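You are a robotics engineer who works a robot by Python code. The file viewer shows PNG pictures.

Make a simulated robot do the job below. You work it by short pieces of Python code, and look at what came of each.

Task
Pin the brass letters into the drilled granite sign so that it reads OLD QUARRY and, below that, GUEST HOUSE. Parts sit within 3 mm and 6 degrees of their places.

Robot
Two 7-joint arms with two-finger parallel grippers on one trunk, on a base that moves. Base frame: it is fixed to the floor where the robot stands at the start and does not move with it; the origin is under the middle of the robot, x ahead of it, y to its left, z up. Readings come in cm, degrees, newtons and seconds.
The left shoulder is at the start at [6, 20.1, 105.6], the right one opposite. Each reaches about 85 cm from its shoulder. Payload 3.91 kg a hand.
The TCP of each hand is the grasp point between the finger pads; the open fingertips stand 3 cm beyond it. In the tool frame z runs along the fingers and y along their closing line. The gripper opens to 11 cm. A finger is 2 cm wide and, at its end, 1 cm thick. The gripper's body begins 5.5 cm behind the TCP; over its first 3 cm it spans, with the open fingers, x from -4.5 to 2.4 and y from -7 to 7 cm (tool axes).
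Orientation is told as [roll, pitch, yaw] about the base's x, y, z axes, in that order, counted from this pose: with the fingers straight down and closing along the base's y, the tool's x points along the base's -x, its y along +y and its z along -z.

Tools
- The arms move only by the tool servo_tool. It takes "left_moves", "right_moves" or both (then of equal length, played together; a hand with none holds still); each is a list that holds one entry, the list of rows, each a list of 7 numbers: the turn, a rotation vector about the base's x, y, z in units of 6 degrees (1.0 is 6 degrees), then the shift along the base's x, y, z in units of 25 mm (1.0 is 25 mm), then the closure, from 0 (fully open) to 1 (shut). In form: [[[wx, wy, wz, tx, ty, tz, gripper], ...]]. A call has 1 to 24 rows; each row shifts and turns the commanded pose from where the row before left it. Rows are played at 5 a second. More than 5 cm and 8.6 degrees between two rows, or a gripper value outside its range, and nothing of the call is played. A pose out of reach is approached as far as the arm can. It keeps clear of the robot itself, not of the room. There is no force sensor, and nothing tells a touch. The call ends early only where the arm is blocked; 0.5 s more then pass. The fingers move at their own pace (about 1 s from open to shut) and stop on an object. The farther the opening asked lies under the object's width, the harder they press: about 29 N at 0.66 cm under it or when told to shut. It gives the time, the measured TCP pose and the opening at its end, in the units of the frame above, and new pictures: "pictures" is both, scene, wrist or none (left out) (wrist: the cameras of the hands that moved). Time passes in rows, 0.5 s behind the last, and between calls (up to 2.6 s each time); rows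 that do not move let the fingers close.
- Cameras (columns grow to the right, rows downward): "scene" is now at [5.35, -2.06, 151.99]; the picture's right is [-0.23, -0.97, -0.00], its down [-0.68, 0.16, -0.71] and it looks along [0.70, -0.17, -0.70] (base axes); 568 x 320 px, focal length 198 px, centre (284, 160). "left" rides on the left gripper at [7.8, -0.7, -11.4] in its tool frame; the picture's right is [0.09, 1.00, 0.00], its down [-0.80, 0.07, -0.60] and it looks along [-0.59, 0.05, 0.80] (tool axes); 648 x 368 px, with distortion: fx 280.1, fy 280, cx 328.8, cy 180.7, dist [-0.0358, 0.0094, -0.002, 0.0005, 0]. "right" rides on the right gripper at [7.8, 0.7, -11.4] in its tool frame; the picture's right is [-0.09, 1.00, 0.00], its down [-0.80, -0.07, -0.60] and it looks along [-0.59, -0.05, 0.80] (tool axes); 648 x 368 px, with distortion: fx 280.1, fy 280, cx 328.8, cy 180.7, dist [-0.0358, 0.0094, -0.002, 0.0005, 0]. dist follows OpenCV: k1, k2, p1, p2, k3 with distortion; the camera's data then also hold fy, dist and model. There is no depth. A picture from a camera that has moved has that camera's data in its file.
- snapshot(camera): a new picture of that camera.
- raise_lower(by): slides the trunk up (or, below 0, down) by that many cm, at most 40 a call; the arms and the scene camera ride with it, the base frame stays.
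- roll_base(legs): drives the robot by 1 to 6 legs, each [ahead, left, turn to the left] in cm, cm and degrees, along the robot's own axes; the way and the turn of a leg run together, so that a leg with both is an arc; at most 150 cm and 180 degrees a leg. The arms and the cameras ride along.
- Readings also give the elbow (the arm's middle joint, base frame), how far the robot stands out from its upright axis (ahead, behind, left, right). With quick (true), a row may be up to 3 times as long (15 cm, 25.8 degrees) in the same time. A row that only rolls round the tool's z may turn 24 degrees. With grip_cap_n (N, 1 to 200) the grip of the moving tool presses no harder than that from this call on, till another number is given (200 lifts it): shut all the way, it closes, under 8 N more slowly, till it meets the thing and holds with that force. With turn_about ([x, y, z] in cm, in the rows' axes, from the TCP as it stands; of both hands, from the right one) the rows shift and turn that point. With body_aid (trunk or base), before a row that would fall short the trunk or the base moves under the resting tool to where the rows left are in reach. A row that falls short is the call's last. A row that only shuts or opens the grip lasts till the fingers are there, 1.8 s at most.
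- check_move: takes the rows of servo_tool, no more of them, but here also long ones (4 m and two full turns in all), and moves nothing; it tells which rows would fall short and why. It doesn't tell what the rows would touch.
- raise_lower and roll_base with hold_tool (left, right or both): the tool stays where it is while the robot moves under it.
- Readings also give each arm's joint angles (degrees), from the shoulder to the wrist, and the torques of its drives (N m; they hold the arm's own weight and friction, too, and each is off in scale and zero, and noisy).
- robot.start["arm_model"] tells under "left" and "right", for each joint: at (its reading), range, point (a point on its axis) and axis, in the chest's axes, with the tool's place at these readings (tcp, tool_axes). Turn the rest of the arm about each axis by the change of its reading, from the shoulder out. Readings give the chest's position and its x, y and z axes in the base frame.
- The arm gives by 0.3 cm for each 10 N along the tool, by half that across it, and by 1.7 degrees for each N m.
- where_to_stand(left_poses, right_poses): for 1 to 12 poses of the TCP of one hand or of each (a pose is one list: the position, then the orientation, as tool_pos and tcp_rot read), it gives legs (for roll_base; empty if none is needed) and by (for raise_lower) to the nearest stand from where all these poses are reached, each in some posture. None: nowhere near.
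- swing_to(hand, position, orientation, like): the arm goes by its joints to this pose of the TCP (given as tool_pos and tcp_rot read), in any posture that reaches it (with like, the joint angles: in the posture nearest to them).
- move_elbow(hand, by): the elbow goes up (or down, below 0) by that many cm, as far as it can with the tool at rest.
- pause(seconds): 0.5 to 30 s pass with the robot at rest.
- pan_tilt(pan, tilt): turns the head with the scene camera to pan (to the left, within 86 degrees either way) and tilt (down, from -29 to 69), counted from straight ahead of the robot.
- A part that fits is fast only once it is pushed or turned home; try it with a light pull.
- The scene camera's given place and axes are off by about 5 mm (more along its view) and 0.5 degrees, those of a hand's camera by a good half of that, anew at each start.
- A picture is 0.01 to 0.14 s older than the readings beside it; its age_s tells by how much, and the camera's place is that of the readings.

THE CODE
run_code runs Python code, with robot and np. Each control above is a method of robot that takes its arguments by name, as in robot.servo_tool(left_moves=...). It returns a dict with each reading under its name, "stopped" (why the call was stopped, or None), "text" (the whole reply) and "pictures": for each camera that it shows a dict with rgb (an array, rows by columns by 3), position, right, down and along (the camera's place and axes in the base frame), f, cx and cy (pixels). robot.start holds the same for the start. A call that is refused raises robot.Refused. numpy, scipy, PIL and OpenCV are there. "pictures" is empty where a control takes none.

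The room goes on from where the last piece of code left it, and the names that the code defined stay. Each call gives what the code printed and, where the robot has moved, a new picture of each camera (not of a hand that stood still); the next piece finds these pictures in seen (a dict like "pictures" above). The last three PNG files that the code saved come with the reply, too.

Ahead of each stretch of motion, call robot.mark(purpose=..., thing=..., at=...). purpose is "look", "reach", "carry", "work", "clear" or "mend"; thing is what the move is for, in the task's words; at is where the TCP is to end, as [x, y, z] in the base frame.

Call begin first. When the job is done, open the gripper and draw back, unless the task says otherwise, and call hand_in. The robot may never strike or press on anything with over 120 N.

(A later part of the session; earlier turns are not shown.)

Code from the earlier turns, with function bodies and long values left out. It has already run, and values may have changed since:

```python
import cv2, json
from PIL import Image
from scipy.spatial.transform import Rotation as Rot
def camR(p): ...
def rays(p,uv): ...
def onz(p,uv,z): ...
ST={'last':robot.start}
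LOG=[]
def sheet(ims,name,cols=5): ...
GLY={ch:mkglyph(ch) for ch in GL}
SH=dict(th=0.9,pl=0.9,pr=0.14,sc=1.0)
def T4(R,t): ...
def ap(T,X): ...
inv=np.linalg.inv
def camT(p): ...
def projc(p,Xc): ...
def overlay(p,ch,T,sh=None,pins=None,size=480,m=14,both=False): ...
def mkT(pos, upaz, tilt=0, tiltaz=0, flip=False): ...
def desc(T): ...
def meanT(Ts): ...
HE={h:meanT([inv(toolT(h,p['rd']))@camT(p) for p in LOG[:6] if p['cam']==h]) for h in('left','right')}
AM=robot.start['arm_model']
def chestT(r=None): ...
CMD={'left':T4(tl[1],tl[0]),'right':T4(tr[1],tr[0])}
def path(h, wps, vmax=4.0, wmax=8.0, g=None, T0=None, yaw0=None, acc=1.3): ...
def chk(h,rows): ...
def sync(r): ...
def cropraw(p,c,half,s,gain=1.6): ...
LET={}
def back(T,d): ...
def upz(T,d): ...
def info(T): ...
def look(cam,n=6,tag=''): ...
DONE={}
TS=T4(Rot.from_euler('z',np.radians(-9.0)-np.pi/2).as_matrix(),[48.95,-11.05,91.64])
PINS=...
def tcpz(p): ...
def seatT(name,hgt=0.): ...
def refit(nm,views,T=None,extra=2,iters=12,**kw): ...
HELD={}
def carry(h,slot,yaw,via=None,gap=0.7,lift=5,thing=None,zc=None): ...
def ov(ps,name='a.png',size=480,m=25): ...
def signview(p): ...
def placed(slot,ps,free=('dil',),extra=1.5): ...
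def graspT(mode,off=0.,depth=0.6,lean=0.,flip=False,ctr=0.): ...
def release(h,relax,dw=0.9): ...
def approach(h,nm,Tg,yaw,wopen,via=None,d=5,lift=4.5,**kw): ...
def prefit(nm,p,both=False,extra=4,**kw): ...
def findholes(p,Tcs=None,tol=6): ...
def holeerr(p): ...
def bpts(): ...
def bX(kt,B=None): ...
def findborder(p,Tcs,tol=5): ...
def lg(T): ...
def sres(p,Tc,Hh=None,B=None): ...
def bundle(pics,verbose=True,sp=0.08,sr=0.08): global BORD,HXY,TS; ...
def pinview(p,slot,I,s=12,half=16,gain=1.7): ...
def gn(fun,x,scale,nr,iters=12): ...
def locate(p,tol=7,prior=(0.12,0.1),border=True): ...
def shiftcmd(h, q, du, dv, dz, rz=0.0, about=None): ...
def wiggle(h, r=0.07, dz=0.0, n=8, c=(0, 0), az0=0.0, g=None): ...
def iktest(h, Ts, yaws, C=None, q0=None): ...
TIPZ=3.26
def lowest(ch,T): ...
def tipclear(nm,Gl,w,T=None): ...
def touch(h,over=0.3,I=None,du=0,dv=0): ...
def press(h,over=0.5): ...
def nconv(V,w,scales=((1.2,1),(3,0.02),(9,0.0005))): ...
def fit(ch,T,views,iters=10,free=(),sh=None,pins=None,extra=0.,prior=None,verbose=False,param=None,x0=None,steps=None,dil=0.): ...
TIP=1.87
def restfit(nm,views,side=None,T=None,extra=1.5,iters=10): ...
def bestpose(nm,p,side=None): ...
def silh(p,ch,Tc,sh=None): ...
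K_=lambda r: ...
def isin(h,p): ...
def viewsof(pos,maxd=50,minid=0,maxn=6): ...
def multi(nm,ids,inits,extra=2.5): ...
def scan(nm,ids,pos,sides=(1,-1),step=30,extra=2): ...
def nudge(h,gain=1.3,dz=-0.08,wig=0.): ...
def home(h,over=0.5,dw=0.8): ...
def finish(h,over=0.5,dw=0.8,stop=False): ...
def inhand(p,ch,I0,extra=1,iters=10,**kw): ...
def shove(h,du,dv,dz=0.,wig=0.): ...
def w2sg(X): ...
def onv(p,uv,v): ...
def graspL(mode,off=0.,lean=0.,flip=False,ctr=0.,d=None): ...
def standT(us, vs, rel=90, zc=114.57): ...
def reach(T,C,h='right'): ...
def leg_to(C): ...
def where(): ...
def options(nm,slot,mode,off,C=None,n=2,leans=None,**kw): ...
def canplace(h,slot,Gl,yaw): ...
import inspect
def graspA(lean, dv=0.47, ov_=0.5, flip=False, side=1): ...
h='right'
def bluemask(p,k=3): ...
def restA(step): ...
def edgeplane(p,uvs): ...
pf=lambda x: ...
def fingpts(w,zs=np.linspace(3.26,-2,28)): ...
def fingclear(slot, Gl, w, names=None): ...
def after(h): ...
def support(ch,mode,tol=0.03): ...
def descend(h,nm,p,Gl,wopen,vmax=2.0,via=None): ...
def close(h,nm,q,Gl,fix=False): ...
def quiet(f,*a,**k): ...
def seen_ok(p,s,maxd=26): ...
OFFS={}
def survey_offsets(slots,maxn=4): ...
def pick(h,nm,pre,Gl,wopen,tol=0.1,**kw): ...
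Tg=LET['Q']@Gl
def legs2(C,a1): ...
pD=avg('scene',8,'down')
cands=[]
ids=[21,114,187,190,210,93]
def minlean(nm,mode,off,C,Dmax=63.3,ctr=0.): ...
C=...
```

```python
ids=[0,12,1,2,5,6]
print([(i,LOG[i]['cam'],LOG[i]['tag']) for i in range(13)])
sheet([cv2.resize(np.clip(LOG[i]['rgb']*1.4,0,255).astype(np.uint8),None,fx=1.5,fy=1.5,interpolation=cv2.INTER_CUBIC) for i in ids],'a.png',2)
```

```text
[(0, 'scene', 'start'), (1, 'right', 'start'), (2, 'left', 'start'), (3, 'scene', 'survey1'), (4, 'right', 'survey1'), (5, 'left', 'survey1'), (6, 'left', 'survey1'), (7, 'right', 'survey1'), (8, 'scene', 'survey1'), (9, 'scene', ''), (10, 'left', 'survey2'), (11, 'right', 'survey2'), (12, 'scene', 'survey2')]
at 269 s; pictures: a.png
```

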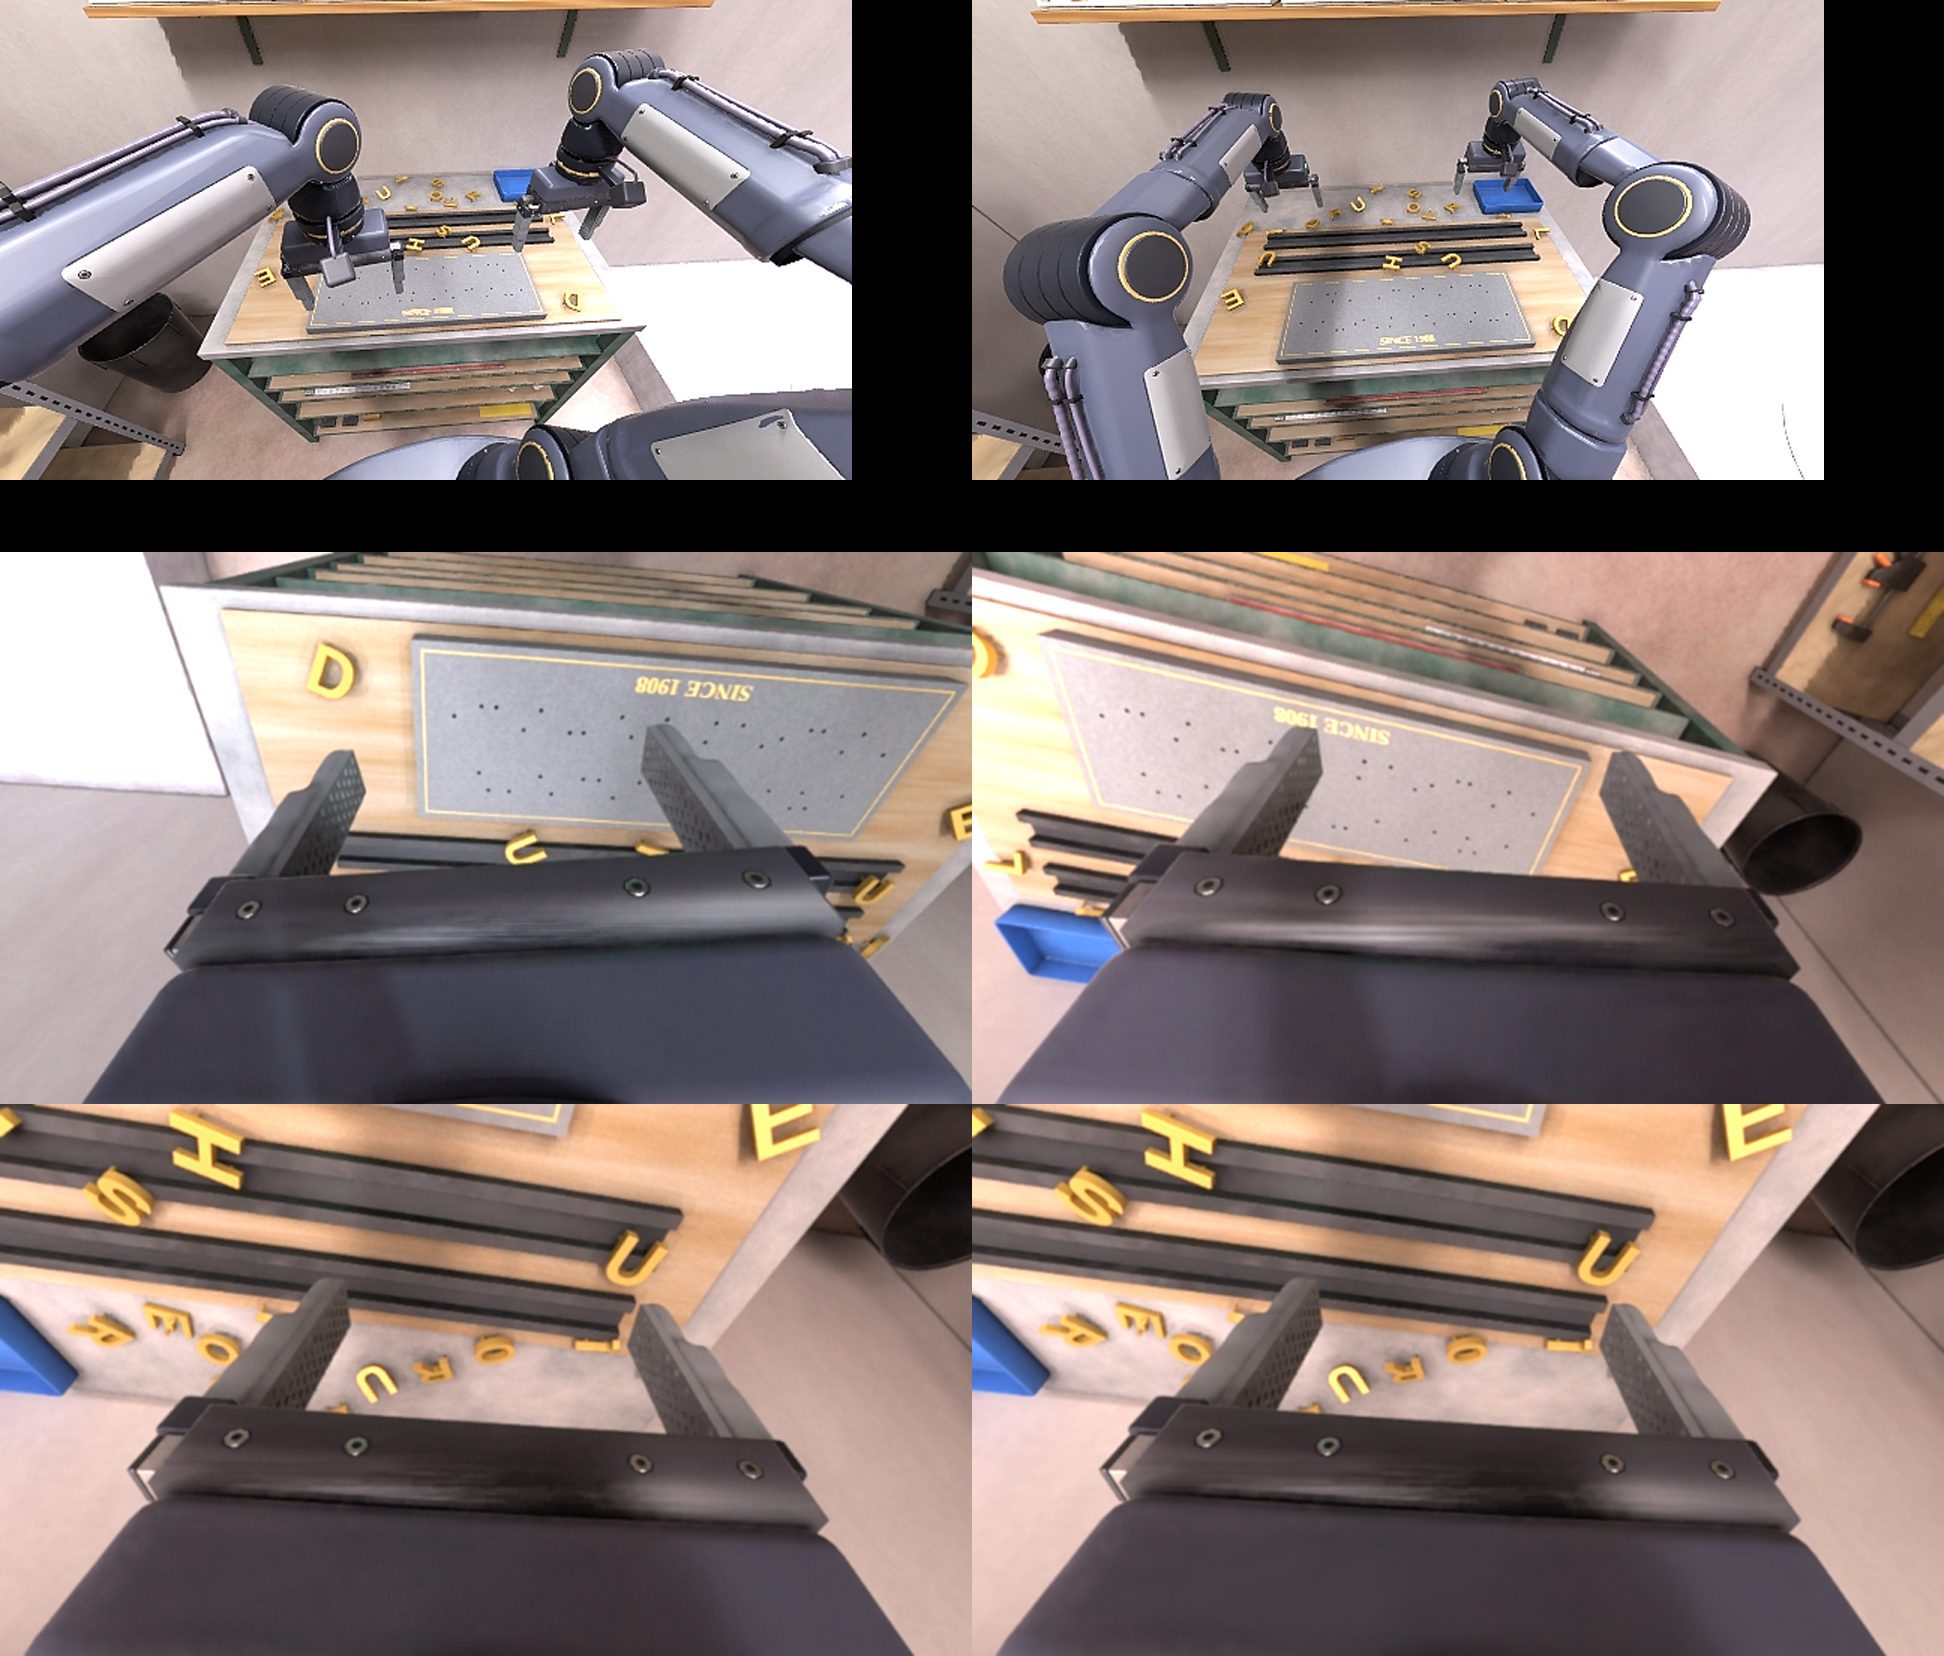

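```python
print('lowest fingertip',ap(CMD[h],fingpts(6.2))[:,2].min())
def uv2leg(du,dv,turn=0.):
    hd=np.radians(ST['last']['robot x, y, heading'][2]); d=TS[:2,:2]@[du,dv]; l=np.array([[np.cos(hd),np.sin(hd)],[-np.sin(hd),np.cos(hd)]])@d; return [round(float(l[0]),2),round(float(l[1]),2),turn]
LG=[uv2leg(-2.5,-1.2),uv2leg(-35.7,-0.15)]; print(LG)
robot.mark(purpose='reach',thing='brass letter Q',at=[float(x) for x in np.round(Tg[:3,3],1)])
r=robot.roll_base(legs=LG); print(r['stopped'],r['t']); sync(r); where(); print(info(CMD[h]))
pre=look(h,6,'preQ')
if r['stopped'] is None: prefit('Q',pre); print(lowest('Q',LET['Q'])); ov([pre],size=600)
```

```text
lowest fingertip 92.99238720248181
[[2.42, 1.35, 0.0], [35.63, 2.28, 0.0]]
None 271.7
base [11.3, 18.24, 77.6] axis [[-23.2 -41.5 114.7]] right shoulder [[-27.9 -21.1 114.7]]
[89.19 32.64 97.62] swing [-28.5   4.9] yaw -46.5
Q pos [89.75 29.61 90.17] upaz -90.8 tilt 27.5 toward 77 [1.55]
87.87154504218073
at 272 s; pictures: scene, right, left, a.png
```

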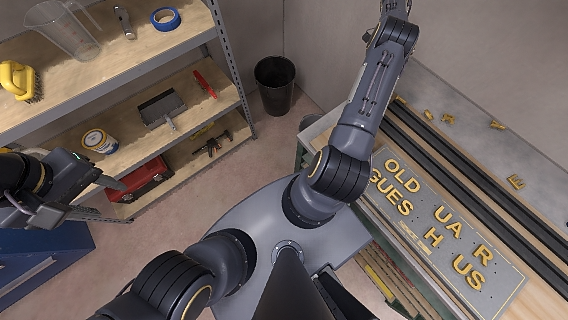

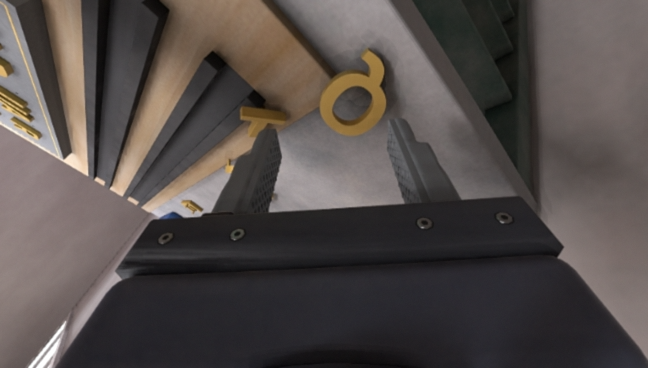

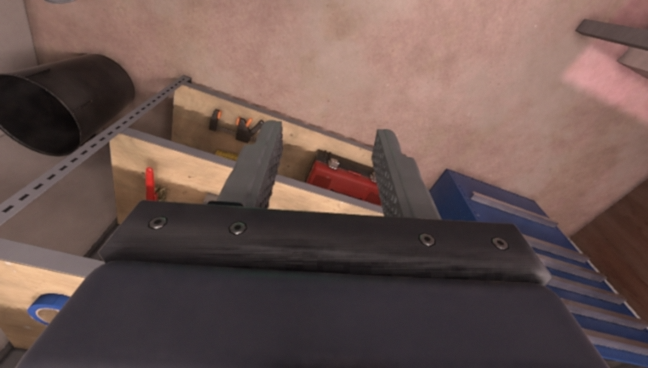

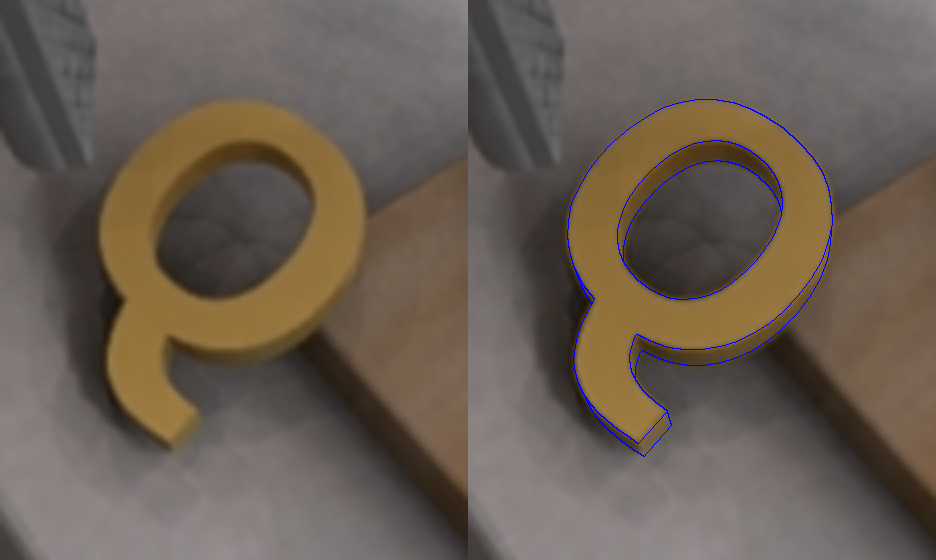

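```python
Gl=graspL(48,0.55,3,True,0,d=0.64); Tg=LET['Q']@Gl; print(info(Tg),reach(Tg,chestT()),tipclear('Q',Gl,5.45),fingclear('Q',Gl,4.7),fingclear('Q',Gl,5.3),np.round(ap(Gl,[[1,0,TIPZ],[-1,0,TIPZ]]),2))
Tp=TS@seatT('Q')@Gl
t=chk(h,path(h,[(back(Tg,2),),(Tg,),(upz(Tg,7),),(upz(Tp,4),39),(Tp,39)])); print(t)
if t.startswith('every') and tipclear('Q',Gl,5.45)>0.12:
    g=pick(h,'Q',pre,Gl,5.45)
    q=carry(h,'Q',39,gap=0.4,lift=7) if g is not None and 4.55<ST['last']['right_width']<4.85 else None
    if q is not None: ov([g,q],size=440)
```

```text
[90.36 30.51 92.64] swing [-29.    3.7] yaw -43.5 (array([ 54.38335038,  62.81945395, -13.12194476,  29.6823607 ,
       -24.62963814,  85.06371857,  67.84099421]), np.float64(62.84909332188691)) 0.21 {'D': 1.83, 'U3': 0.44} {'D': 1.71, 'U3': 0.31} [[ 0.27 -0.24 -0.64]
 [-1.22  1.1  -0.54]]
every row is in reach
grasp [90.3  30.46 92.55] swing [-29.    3.6] yaw -43.3
right cmd [90.3  30.46 92.55] read-cmd [ 0.27 -0.14  0.09] [ 0.1  0.1 -0. ] w 5.43 q [56.4, 62.1, -5.5, 30.2, -31.5, 85.7, 69.3] t 273.2
off plan [-0.02 -0.08 -0.08] [ 0.1  0.1 -0.2] [1.4] tip corners [[0.29, -0.16, -0.56], [-1.19, 1.17, -0.46]]
right cmd [90.3  30.46 92.55] read-cmd [ 0.08 -0.13  0.37] [ 0.1 -0.1 -0.1] w 4.66 q [56.4, 61.7, -5.5, 30.9, -31.5, 85.4, 69.5] t 275.0
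in hand off plan [ 0.03 -0.01 -0.19] [-0.   0.4 -0.5] [1.48] tip corners [[0.25, -0.23, -0.45], [-1.25, 1.1, -0.35]]
hover [54.52 -7.44 96.57] swing [ 1.5 -2.3] yaw 39.5
18 every row is in reach
right cmd [54.52 -7.44 96.57] read-cmd [ 0.05 -0.15  0.09] [-0.1 -0.2 -0.1] w 4.66 q [117.7, 18.0, -18.0, 114.4, 36.4, 39.2, -123.0] t 279.7
holes 1 0.153 | moved in hand [ 0.02 -0.01  0.02] [-0.2 -0.  -0. ] [2.15]
I [ 0.67 -0.01  2.81] [-0.2  0.4 -0.5]
Q tips-holes [[0.27, 0.03, 0.57], [0.28, 0.02, 0.57]] rot [-0.1 -0.  -0.2] above seat 1.579
sign pos [ 48.87 -10.93  91.45] upaz -9.1 tilt 0.0 toward 110
at 280 s; pictures: scene, right, a.png
```

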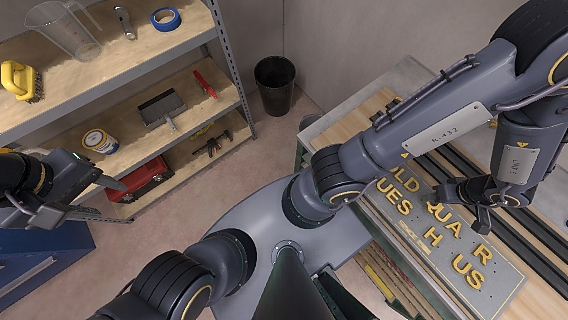

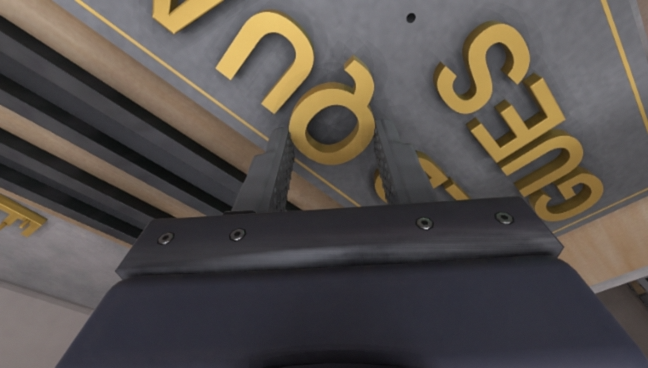

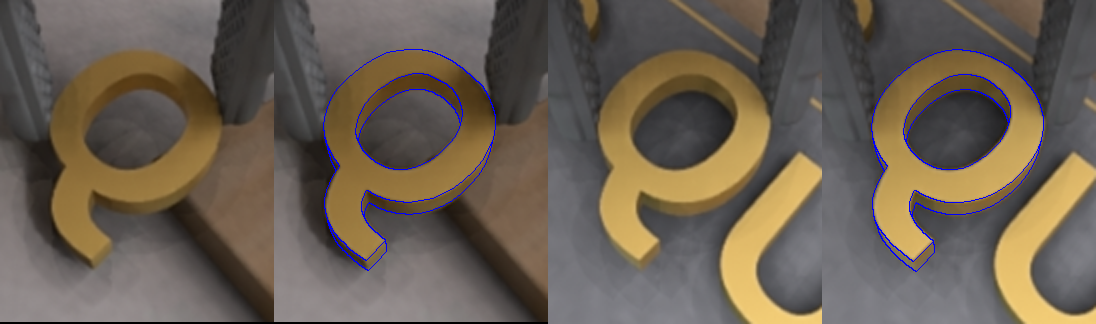

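```python
OFFS.update({k:np.array(v) for k,v in dict(U3=(-.025,.015),S1=(-.024,.045),A=(.015,-.025),H=(-.02,.02),U2=(.045,.016),S2=(0,-.018),G=(.0,.01),U1=(0,.03),E1=(.03,.035),D=(.02,.04),O1=(-.02,.04),L=(0,0),R2=(0,0)).items()})
def lcheck(p,h,maxd=25):
    H=HELD[h]; own=cv2.dilate(silh(p,H['slot'][0],inv(HE[h])@H['I']),K_(7))>0; pp=dict(p,occ=p['occ']|own); o=[]
    for s in DONE:
        if s==H['slot']: continue
        Tc=p['Tcs']@seatT(s)
        if np.linalg.norm(Tc[:3,3])>maxd or Tc[2,3]<4: continue
        m=silh(p,s[0],Tc,dict(SH,pl=0.01))>0
        if m.sum()<250 or pp['occ'][m].mean()>0.35: continue
        oth=np.zeros(m.shape,np.uint8)
        for n in DONE:
            if n!=s: oth|=silh(p,n[0],p['Tcs']@seatT(n),dict(SH,pl=0.01))
        vs=[dict(signview(pp),occ=pp['occ']|((cv2.dilate(oth,K_(3))>0)&~(cv2.erode(m.astype(np.uint8),K_(3))>0)))]
        f=fit(s[0],seatT(s),vs,10,extra=1.,free=('dil',),sh=dict(SH,pl=0.01),param=lambda x:seatT(s)@T4(Rot.from_euler('z',x[2]).as_matrix(),[x[0],x[1],0]),x0=np.zeros(3),steps=[1,1,.5])
        if not len(f['cost']): continue
        e=f['x'][:2]-OFFS.get(s,np.zeros(2))[:2]; d=np.linalg.norm(seatT(s)[:2,3]-seatT(H['slot'])[:2,3]); w=1/(d+3)**2*(m.sum()>0)*(f['cost'][0]<4.5)*(1-pp['occ'][m].mean())
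        print('  ',s,np.round(f['x'][:2],3),'less known',np.round(e,3),'rot %.1f'%np.degrees(f['x'][2]),f['cost'],'px',m.sum(),'dist %.0f'%d); o.append(np.r_[e,w])
    o=np.array(o); e=(o[:,:2]*o[:,2:]).sum(0)/o[:,2].sum() if len(o) and o[:,2].sum()>0 else np.zeros(2); print('mean',np.round(e,3)); return e
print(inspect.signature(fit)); H=HELD[h]; H['I']=meanT(H['Is']); print(holeerr(q),len(q['bs']),np.round(np.sqrt(np.diag(q['hcov'])),4)); e=lcheck(q,h)
```

```text
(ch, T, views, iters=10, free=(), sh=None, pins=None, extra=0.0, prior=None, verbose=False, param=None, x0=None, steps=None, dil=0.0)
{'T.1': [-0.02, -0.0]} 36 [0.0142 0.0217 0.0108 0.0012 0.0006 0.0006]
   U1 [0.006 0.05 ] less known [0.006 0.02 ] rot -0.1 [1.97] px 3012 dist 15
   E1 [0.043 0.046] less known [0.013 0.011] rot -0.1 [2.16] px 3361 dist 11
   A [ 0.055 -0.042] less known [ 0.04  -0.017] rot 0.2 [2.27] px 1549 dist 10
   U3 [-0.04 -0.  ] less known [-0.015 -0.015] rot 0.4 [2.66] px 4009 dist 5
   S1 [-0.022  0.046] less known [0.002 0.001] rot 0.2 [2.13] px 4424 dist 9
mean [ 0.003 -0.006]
at 280 s; pictures: none, as the robot has not moved
```

```python
ok=finish(h,over=0.4,dw=0.65); print(ok)
if ok: p=after(h)
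```

```text
right cmd [54.51 -7.17 95.69] read-cmd [ 0.05 -0.13  0.11] [-0.2 -0.1 -0.5] w 4.66 q [112.9, 19.5, -23.0, 115.2, 40.7, 38.5, -126.3] t 281.7
holes 1 0.138 | moved in hand [ 0.011 -0.009  0.017] [-0.1  0.   0.1] cost [2.06]
Q tips-holes [[-0.07, -0.01, -0.45], [-0.06, -0.02, -0.43]] rot [ 0.1 -0.2 -0.2] above seat 0.571
Q tips-holes [[-0.06, -0.03, -0.43], [-0.05, -0.03, -0.42]] rot [-0.  -0.2 -0.1] above seat 0.588
force [ 1.4  1.4 -0.2] tcp [-4.449  4.992  4.278]
right cmd [54.51 -7.17 94.6 ] read-cmd [ 0.1  -0.02  0.45] [-0.2 -0.1 -0.5] w 4.66 q [113.2, 20.6, -22.4, 115.0, 41.7, 37.8, -127.1] t 282.9
holes 1 0.183 | moved in hand [ 0.008 -0.006  0.01 ] [0.1 0.5 0.1] cost [2.03]
Q tips-holes [[-0.06, -0.01, -1.04], [-0.05, -0.03, -1.02]] rot [ 0.  -0.2 -0.3] above seat -0.019
Q tips-holes [[-0.07, -0.02, -1.01], [-0.06, -0.02, -1.02]] rot [ 0.2  0.3 -0.2] above seat -0.009
force [ 3.5  2.1 13.7] tcp [-4.442  4.995  3.688]
right cmd [54.51 -7.17 95.02] read-cmd [0.11 0.   0.12] [-0.1 -0.1  0.1] w 5.25 q [113.3, 20.5, -22.3, 115.3, 41.6, 37.7, -127.6] t 284.2
True
placed Q [-0.044 -0.016 -0.002] [0.2 0.1 0.1] [2.04] 0.85
at 284 s; pictures: scene, right, a.png
```

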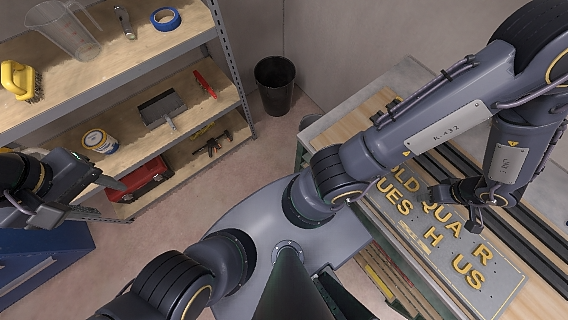

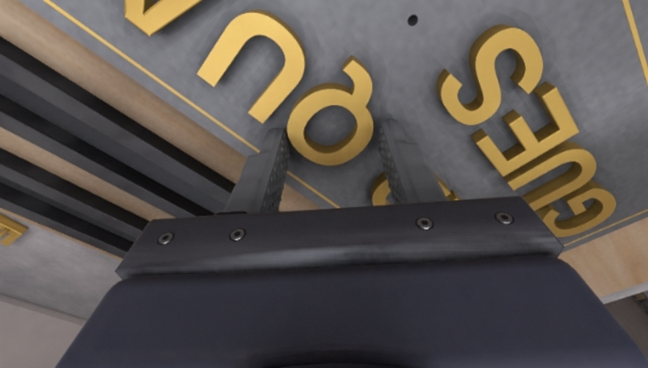

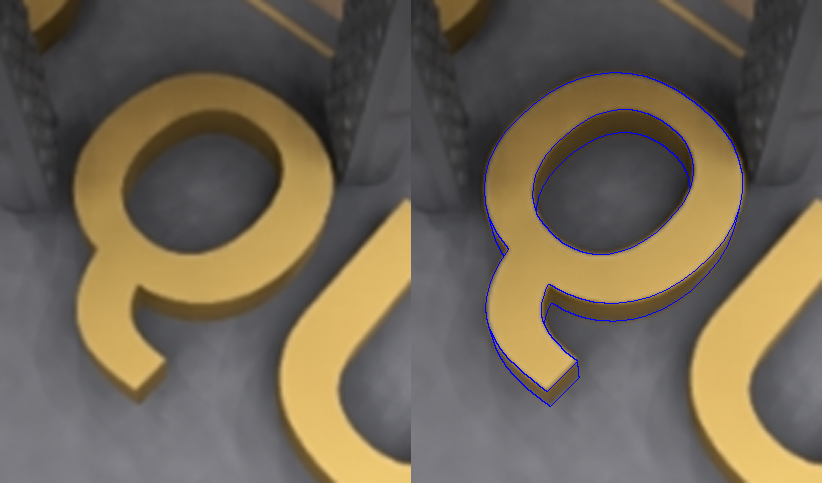

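```python
OFFS['Q']=np.array([-.04,-.016])
vs=viewsof(LET['T'][:3,3],maxd=40,maxn=3,minid=278); print([(p['id'],p['tag']) for p in vs])
f=refit('T',vs,extra=4,iters=16); LET['T']=f['T']; print(lowest('T',f['T']),w2sg(ap(f['T'],np.c_[PINS['T'],[-TIP]*2])),w2sg(ap(f['T'],np.array([[1.9,2.25,-.86],[-1.9,2.25,-.86]]))))
sheet([overlay(p,'T',f['T'],size=440,both=True,m=25) for p in vs],'a.png',2)
for ln in(-8,-11,-14):
  for fl in(False,True):
    G=graspL(90,0,ln,fl); Tg=LET['T']@G; P=w2sg(ap(Tg,fingpts(5.2,[TIPZ])))
    print(ln,fl,info(Tg),'D %.1f %.1f'%(reach(Tg,chestT())[1],reach(back(Tg,4),chestT())[1]),tipclear('T',G,5.2),fingclear('T',G,4.42),fingclear('T',G,5.1),'v min',P[:,1].min(),'z',P[np.argmin(P[:,1]),2], info(TS@seatT('T')@G))
```

```text
[(282, 'downQ')]
T pos [85.72 19.97 90.61] upaz 97.6 tilt 33.3 toward 16 [2.69]
88.6887884877185 [[-34.8  30.8  89.3]
 [-37.   30.5  88.8]] [[-38.6  32.   88.7]
 [-37.9  28.9  90.7]]
-8 False [86.92 20.36 92.94] swing [-8.3 24.1] yaw 6.4 D 63.0 64.6 0.56 {'S1': 2.01, 'Q': 0.84} {'Q': 0.5} v min 29.5 z 90.1 [46.57 -7.06 94.95] swing [-7.9  1.3] yaw -99.0
-8 True [86.92 20.36 92.94] swing [-8.3 24.1] yaw -173.6 D 63.0 64.6 0.56 {'S1': 2.01, 'Q': 0.84} {'Q': 0.5} v min 29.5 z 90.1 [46.57 -7.06 94.95] swing [-7.9  1.3] yaw 81.0
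-11 False [86.84 20.35 92.98] swing [-8.  21.1] yaw 6.5 D 61.9 63.3 0.58 {'S1': 2.05, 'Q': 0.84} {'Q': 0.5} v min 29.6 z 90.0 [46.58 -6.96 94.94] swing [-10.8   1.7] yaw -99.0
-11 True [86.84 20.35 92.98] swing [-8.  21.1] yaw -173.5 D 61.9 63.3 0.58 {'S1': 2.05, 'Q': 0.84} {'Q': 0.5} v min 29.6 z 90.0 [46.58 -6.96 94.94] swing [-10.8   1.7] yaw 81.0
-14 False [86.73 20.34 93.04] swing [-7.6 18.1] yaw 6.7 D 60.8 62.0 0.63 {'S1': 2.04, 'Q': 0.84} {'Q': 0.5} v min 29.6 z 90.0 [46.6  -6.85 94.93] swing [-13.8   2.2] yaw -99.0
-14 True [86.73 20.34 93.04] swing [-7.6 18.1] yaw -173.3 D 60.8 62.0 0.63 {'S1': 2.04, 'Q': 0.84} {'Q': 0.5} v min 29.6 z 90.0 [46.6  -6.85 94.93] swing [-13.8   2.2] yaw 81.0
at 284 s; pictures: a.png
```

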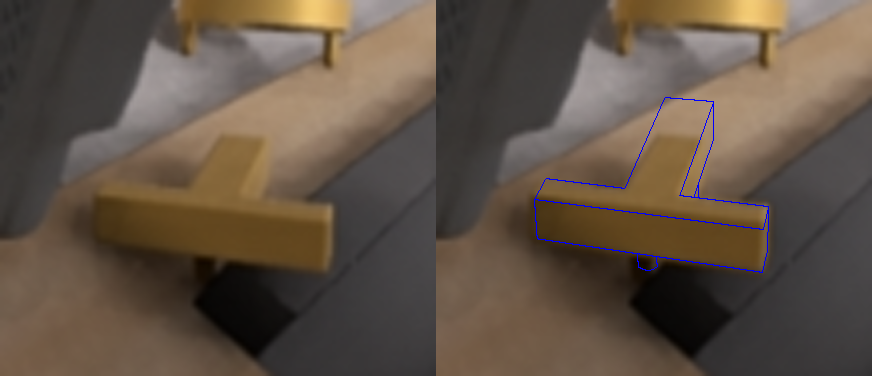

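```python
LET['T']=mkT([85.6,20.3,90.45],89.9,31.2,-8); f=restfit('T',vs+[pre],extra=2,iters=12); LET['T']=f['T']
sheet([overlay(p,'T',f['T'],size=440,both=True,m=25) for p in vs+[pre]],'b.png',2)
Gl=graspL(90,0,-11,False); Tg=LET['T']@Gl; Tp=TS@seatT('T')@Gl; print(info(Tg),w2sg(LET['T'][:3,3]))
t=chk(h,path(h,[(upz(CMD[h],5),),(back(Tg,4),0),(Tg,0),(upz(Tg,6),0),(upz(Tp,4),-99),(Tp,-99)])); print(t)
if t.startswith('every') and np.linalg.norm(LET['T'][:3,3]-[85.6,20.3,90.45])<1.2:
    pre=approach(h,'T',Tg,0,6.2,lift=5.5,d=4.5)
    bestpose('T',pre); print(lowest('T',LET['T']),desc(LET['T'])); ov([pre],size=600)
```

```text
T rest side -1 off 4.0 pos [85.53 20.01 90.25] upaz 91.0 tilt 35.0 toward -7 floor 88.62 [2.47 2.99]
[86.76 19.79 92.59] swing [ 5.1 23.7] yaw 2.2 [[-36.3  31.4  90.3]]
every row is in reach
15 every row is in reach
right cmd [88.57 19.4  96.69] read-cmd [ 0.03 -0.39  0.06] [-0.1 -0.  -0.3] w 6.16 q [76.1, 62.5, -23.1, 15.7, 21.5, 106.9, -6.5] t 288.3
T pos [85.41 20.79 89.94] upaz 91.9 tilt 31.0 toward -12 [3.67]
T rest side -1 off 5.2 pos [85.46 20.74 90.44] upaz 92.5 tilt 35.0 toward -6 floor 88.82 [3.42]
88.24792216042329 pos [85.41 20.79 89.94] upaz 91.9 tilt 31.0 toward -12
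at 288 s; pictures: scene, right, b.png, a.png
```

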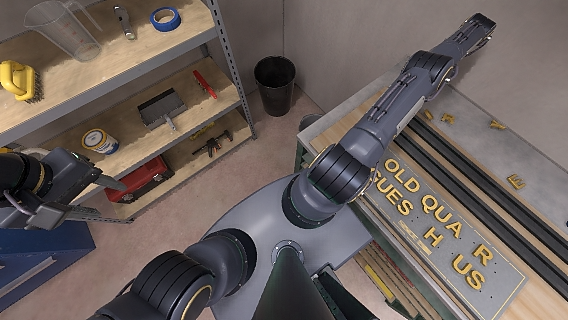

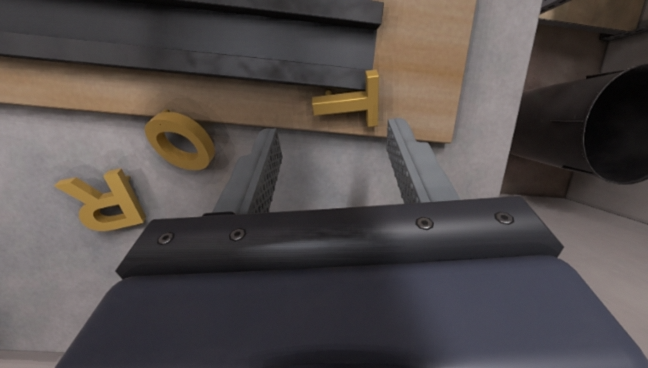

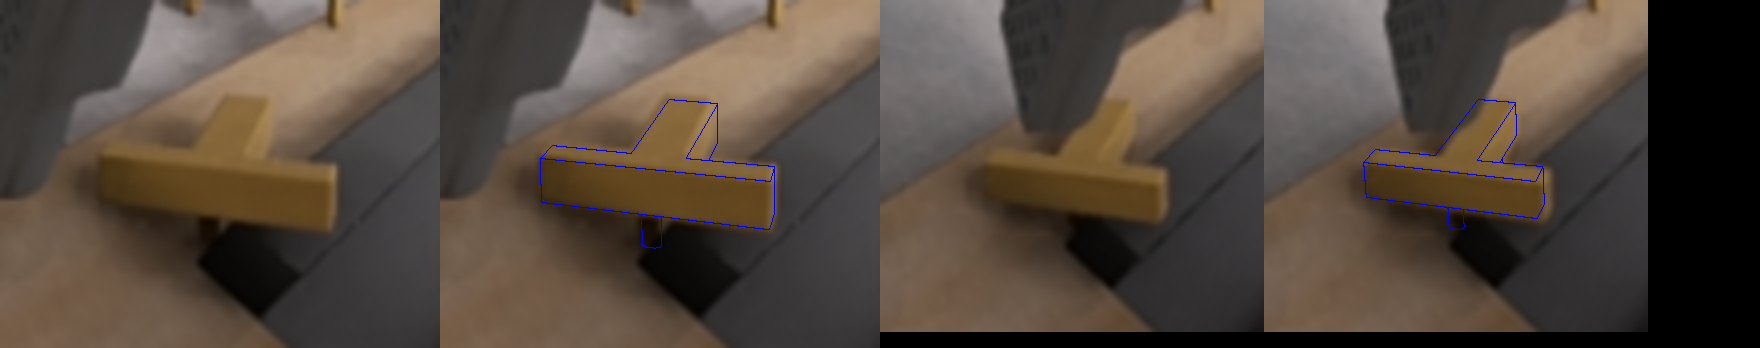

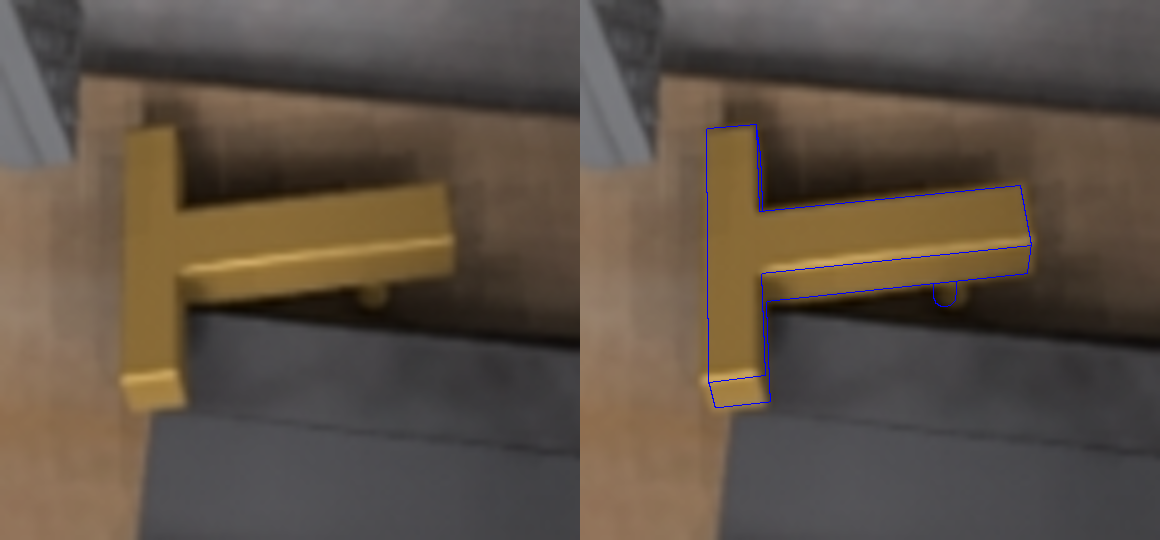

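```python
f2=restfit('T',[pre],side=-1,extra=2,iters=14); f3=refit('T',[pre],T=f2['T'],extra=0.3,iters=10,free=('dil',)); print(f2['dil'],f3['dil'],lowest('T',f3['T']))
LET['T']=f2['T']; sheet([overlay(pre,'T',f['T'],size=440,both=True,m=20) for f in(f2,f3)],'a.png',2)
def onzc(p,uv,z):
    v=rays(p,np.array(uv,float))@(p['Tw'][:3,:3]@camR(p).T).T; o=p['Tw'][:3,3]; return o+v*((z-o[2])/v[:,2])[:,None]
a=pre['rgb'].mean(2)
for x in(120,200,290):
    col=a[50:110,x-1:x+2].mean(1); print(x,np.round(col[10:45]).astype(int))
Image.fromarray(cropraw(pre,(320,85),70,8,2.2)).save('b.png')
for ln in(-11,-14):
    G=graspL(90,0,ln,False); Tg=LET['T']@G; print(ln,info(Tg),reach(Tg,chestT())[1]); print(w2sg(ap(Tg,fingpts(5.2,[TIPZ]))).tolist())
```

```text
T rest side -1 off 5.2 pos [85.47 20.74 90.5 ] upaz 92.5 tilt 35.0 toward -6 floor 88.88 [3.39]
T pos [85.45 20.77 90.34] upaz 92.6 tilt 33.1 toward -5 [3.31]
-0.008938096326230141 0.0034302080459590175 88.73268859437174
120 [ 64  65  65  65  63  45  26  22  31  39  42  44  50  56  64  71  77  80
  82  87  95 102 108 114 118 119 120 123 127 129 130 130 129 129 129]
200 [62 62 62 63 63 64 64 65 65 65 63 61 51 30 19 22 32 35 39 42 47 52 56 60
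 62 63 64 66 72 75 77 80 81 80 81]
290 [63 53 58 61 60 60 60 60 60 60 61 61 63 64 65 66 66 66 67 66 63 50 27 15
 21 33 38 40 42 48 53 58 60 62 62]
-11 [86.71 20.55 92.84] swing [ 4.5 23.8] yaw 3.7 62.63734714583344
[[-34.8, 32.5, 89.2], [-33.8, 32.7, 89.1], [-39.8, 31.5, 89.7], [-40.8, 31.3, 89.8], [-34.3, 30.7, 90.0], [-33.3, 30.9, 89.9], [-39.4, 29.7, 90.5], [-40.4, 29.5, 90.6]]
-14 [86.6  20.54 92.9 ] swing [ 4.7 20.8] yaw 3.5 61.524073369491234
[[-34.8, 32.6, 89.2], [-33.8, 32.8, 89.1], [-39.8, 31.6, 89.8], [-40.8, 31.4, 89.9], [-34.3, 30.7, 90.0], [-33.3, 30.9, 89.9], [-39.4, 29.7, 90.5], [-40.4, 29.5, 90.6]]
at 288 s; pictures: a.png, b.png
```

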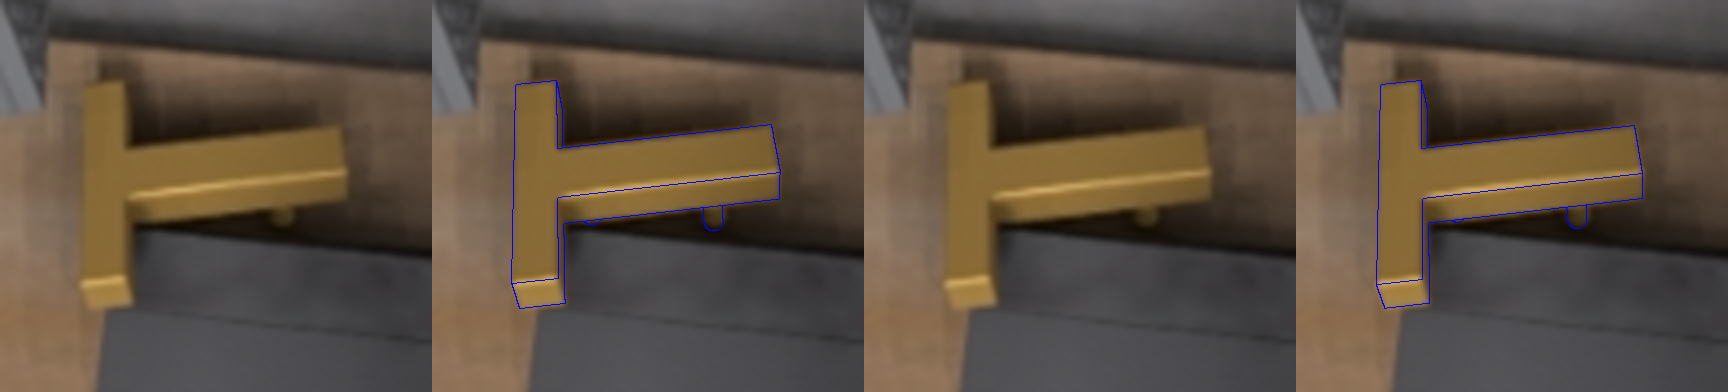

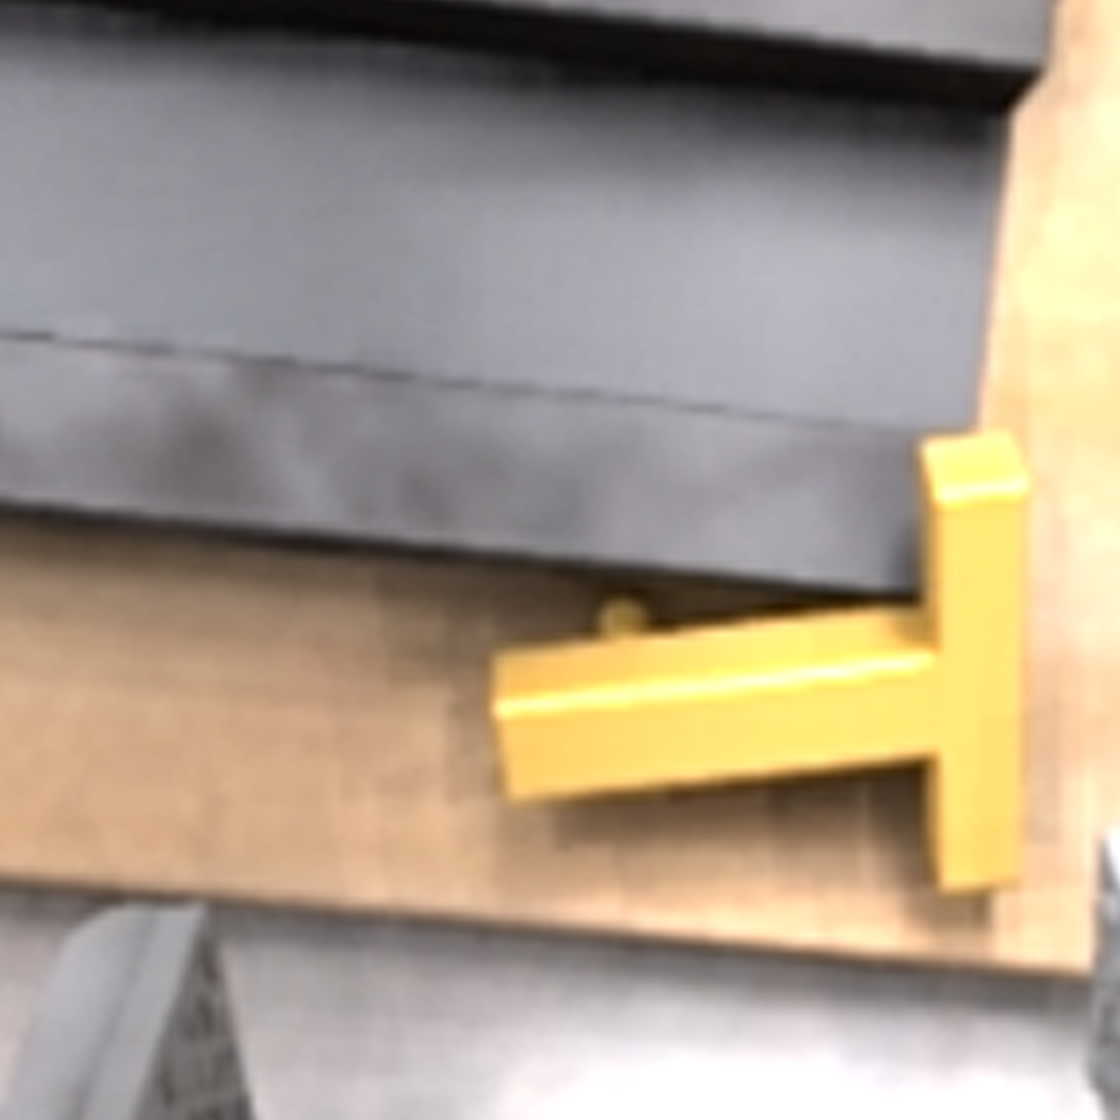

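```python
print('rail edge',w2sg(onzc(pre,[[250,77.3],[360,88.5]],90.25)))
LET['T']=meanT([f2['T'],f3['T']]); Gl=graspL(90,0,-12,False,d=0.72)
g=pick(h,'T',pre,Gl,5.2)
if g is not None and 4.3<ST['last']['right_width']<4.6:
    V1=T4(np.eye(3),[0.35,0,2.2])@CMD[h]; V2=T4(np.eye(3),[-2.5,-1,7])@CMD[h]
    q=carry(h,'T',-99,gap=0.35,via=[(V1,),(V2,)])
    if q is not None: ov([g,q],size=440); HELD[h]['I']=meanT(HELD[h]['Is']); e=lcheck(q,h)
```

```text
rail edge [[-30.5  29.9  90.3]
 [-38.   29.9  90.3]]
grasp [86.64 20.75 92.78] swing [ 4.3 21.9] yaw 3.8
right cmd [86.64 20.75 92.78] read-cmd [ 0.05 -0.26  0.05] [-0.1 -0.4 -0.1] w 5.17 q [70.7, 57.0, -24.0, 35.8, 19.7, 91.7, -10.4] t 289.8
off plan [-0.04 -0.08  0.04] [-0.4 -0.5 -0.4] [2.83] tip corners [[-0.63, 0.08, -0.75], [1.33, 0.09, -0.35]]
right cmd [86.64 20.75 92.78] read-cmd [ 0.09 -0.23  0.03] [-0.1  0.  -0.2] w 4.4 q [70.8, 57.4, -23.9, 35.0, 19.7, 92.3, -10.3] t 290.9
in hand off plan [-0.03 -0.02  0.07] [-0.2  0.1 -0.5] [3.19] tip corners [[-0.63, 0.01, -0.79], [1.33, 0.03, -0.37]]
hover [46.59 -6.95 96.27] swing [-11.9   1.6] yaw -98.5
19 every row is in reach
right cmd [46.59 -6.95 96.27] read-cmd [ 0.13 -0.14  0.09] [ 0.2  0.2 -0. ] w 4.4 q [98.6, 15.6, -43.0, 130.7, 52.3, 22.5, -6.6] t 295.9
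holes 2 0.255 | moved in hand [ 0.03  0.   -0.05] [-0.1 -1.9 -0.2] [1.73]
I [ 0.2  -0.01  2.68] [-0.3 -1.8 -0.7]
T tips-holes [[0.07, 0.07, 0.34], [0.08, 0.07, 0.34]] rot [-0.3 -1.8 -0.1] above seat 1.347
sign pos [ 48.86 -11.01  91.5 ] upaz -9.1 tilt 0.1 toward -21
   H [-0.004  0.006] less known [ 0.016 -0.014] rot -0.0 [3.4] px 2113 dist 7
   U3 [0.013 0.002] less known [ 0.038 -0.013] rot 0.3 [2.1] px 2602 dist 9
   S1 [0.029 0.044] less known [ 0.053 -0.001] rot 0.2 [1.41] px 5148 dist 5
   Q [ 0.    -0.023] less known [ 0.04  -0.007] rot 0.3 [1.7] px 4990 dist 8
mean [ 0.04  -0.006]
at 296 s; pictures: scene, right, a.png
```

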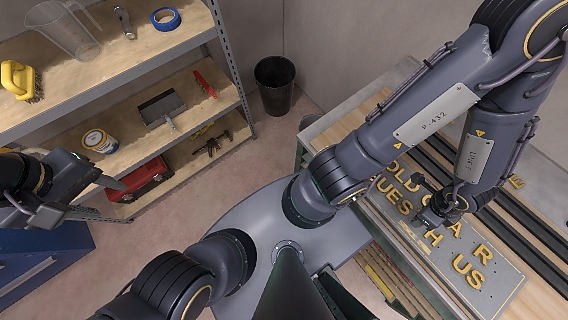

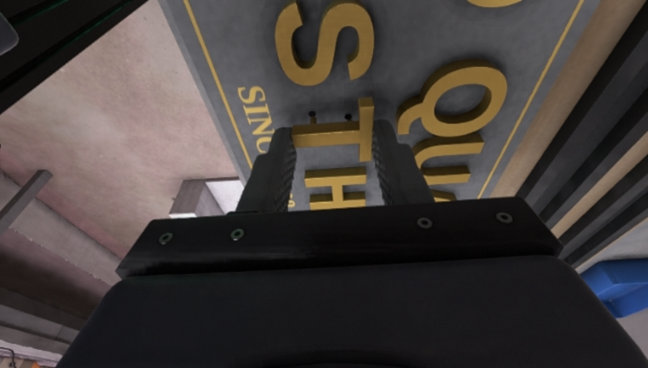

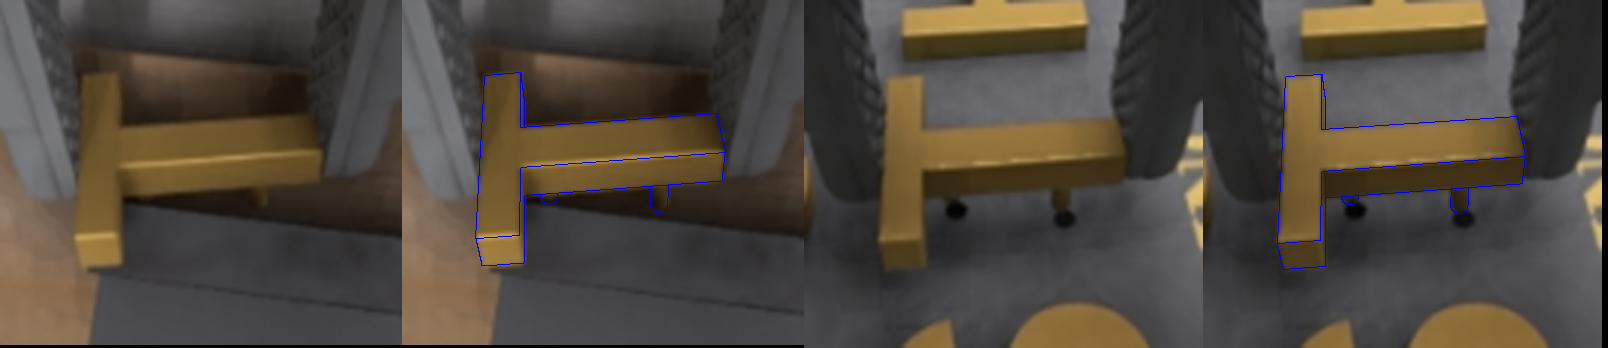

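```python
def finish2(h,e=(0,0),over=0.4,dw=0.7,depth=0.32,stop=False):
    H=HELD[h]; p=touch(h,depth,du=e[0],dv=e[1])
    if not isin(h,p): print('NOT IN'); sheet(pinview(H['pp'],H['slot'],H['pp']['I']),'b.png',4); return False
    return True if stop else home(h,over,dw)
H=HELD[h]; H['I']=meanT([H['Is'][-1]]*3+[H['Is'][0]]); ok=finish2(h,(0.03,0),over=0.35); print(ok)
if ok: p=after(h)
```

```text
right cmd [46.49 -7.02 95.61] read-cmd [ 0.1  -0.12  0.15] [0. 0. 0.] w 4.4 q [101.6, 17.0, -40.8, 130.3, 56.0, 23.6, -10.5] t 297.3
holes 0 0.137 | moved in hand [ 0.043  0.009 -0.06 ] [-0.2 -0.7 -0.1] cost [1.74]
T tips-holes [[0.02, 0.03, -0.27], [0.02, 0.04, -0.27]] rot [ 0.  -0.1 -0.1] above seat 0.742
T tips-holes [[0.08, 0.04, -0.33], [0.09, 0.04, -0.33]] rot [-0.2 -0.9 -0.2] above seat 0.681
force [2.4 0.6 3.8] tcp [-3.559 -2.867  4.253]
right cmd [46.49 -7.02 94.57] read-cmd [ 0.1  -0.09  0.38] [-0.1  0.   0. ] w 4.4 q [103.4, 18.6, -38.5, 130.2, 59.7, 22.6, -13.8] t 298.4
holes 0 0.128 | moved in hand [ 0.022  0.007 -0.033] [-0.  -0.4 -0. ] cost [1.7]
T tips-holes [[0.09, 0.03, -1.06], [0.09, 0.03, -1.06]] rot [ 0.1 -0.2 -0. ] above seat -0.052
T tips-holes [[0.12, 0.03, -1.1], [0.12, 0.03, -1.09]] rot [ 0.  -0.5 -0. ] above seat -0.085
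force [ 3.  -4.5  6.9] tcp [-3.495 -2.879  3.46 ]
right cmd [46.49 -7.02 94.94] read-cmd [ 0.19 -0.24  0.  ] [0.1 0.3 0.1] w 5.1 q [103.0, 18.5, -39.0, 130.1, 58.8, 23.0, -12.9] t 299.5
True
placed T [ 0.201  0.055 -0.059] [-0.9 -1.3 -0. ] [1.86] 0.85
at 300 s; pictures: scene, right, a.png
```

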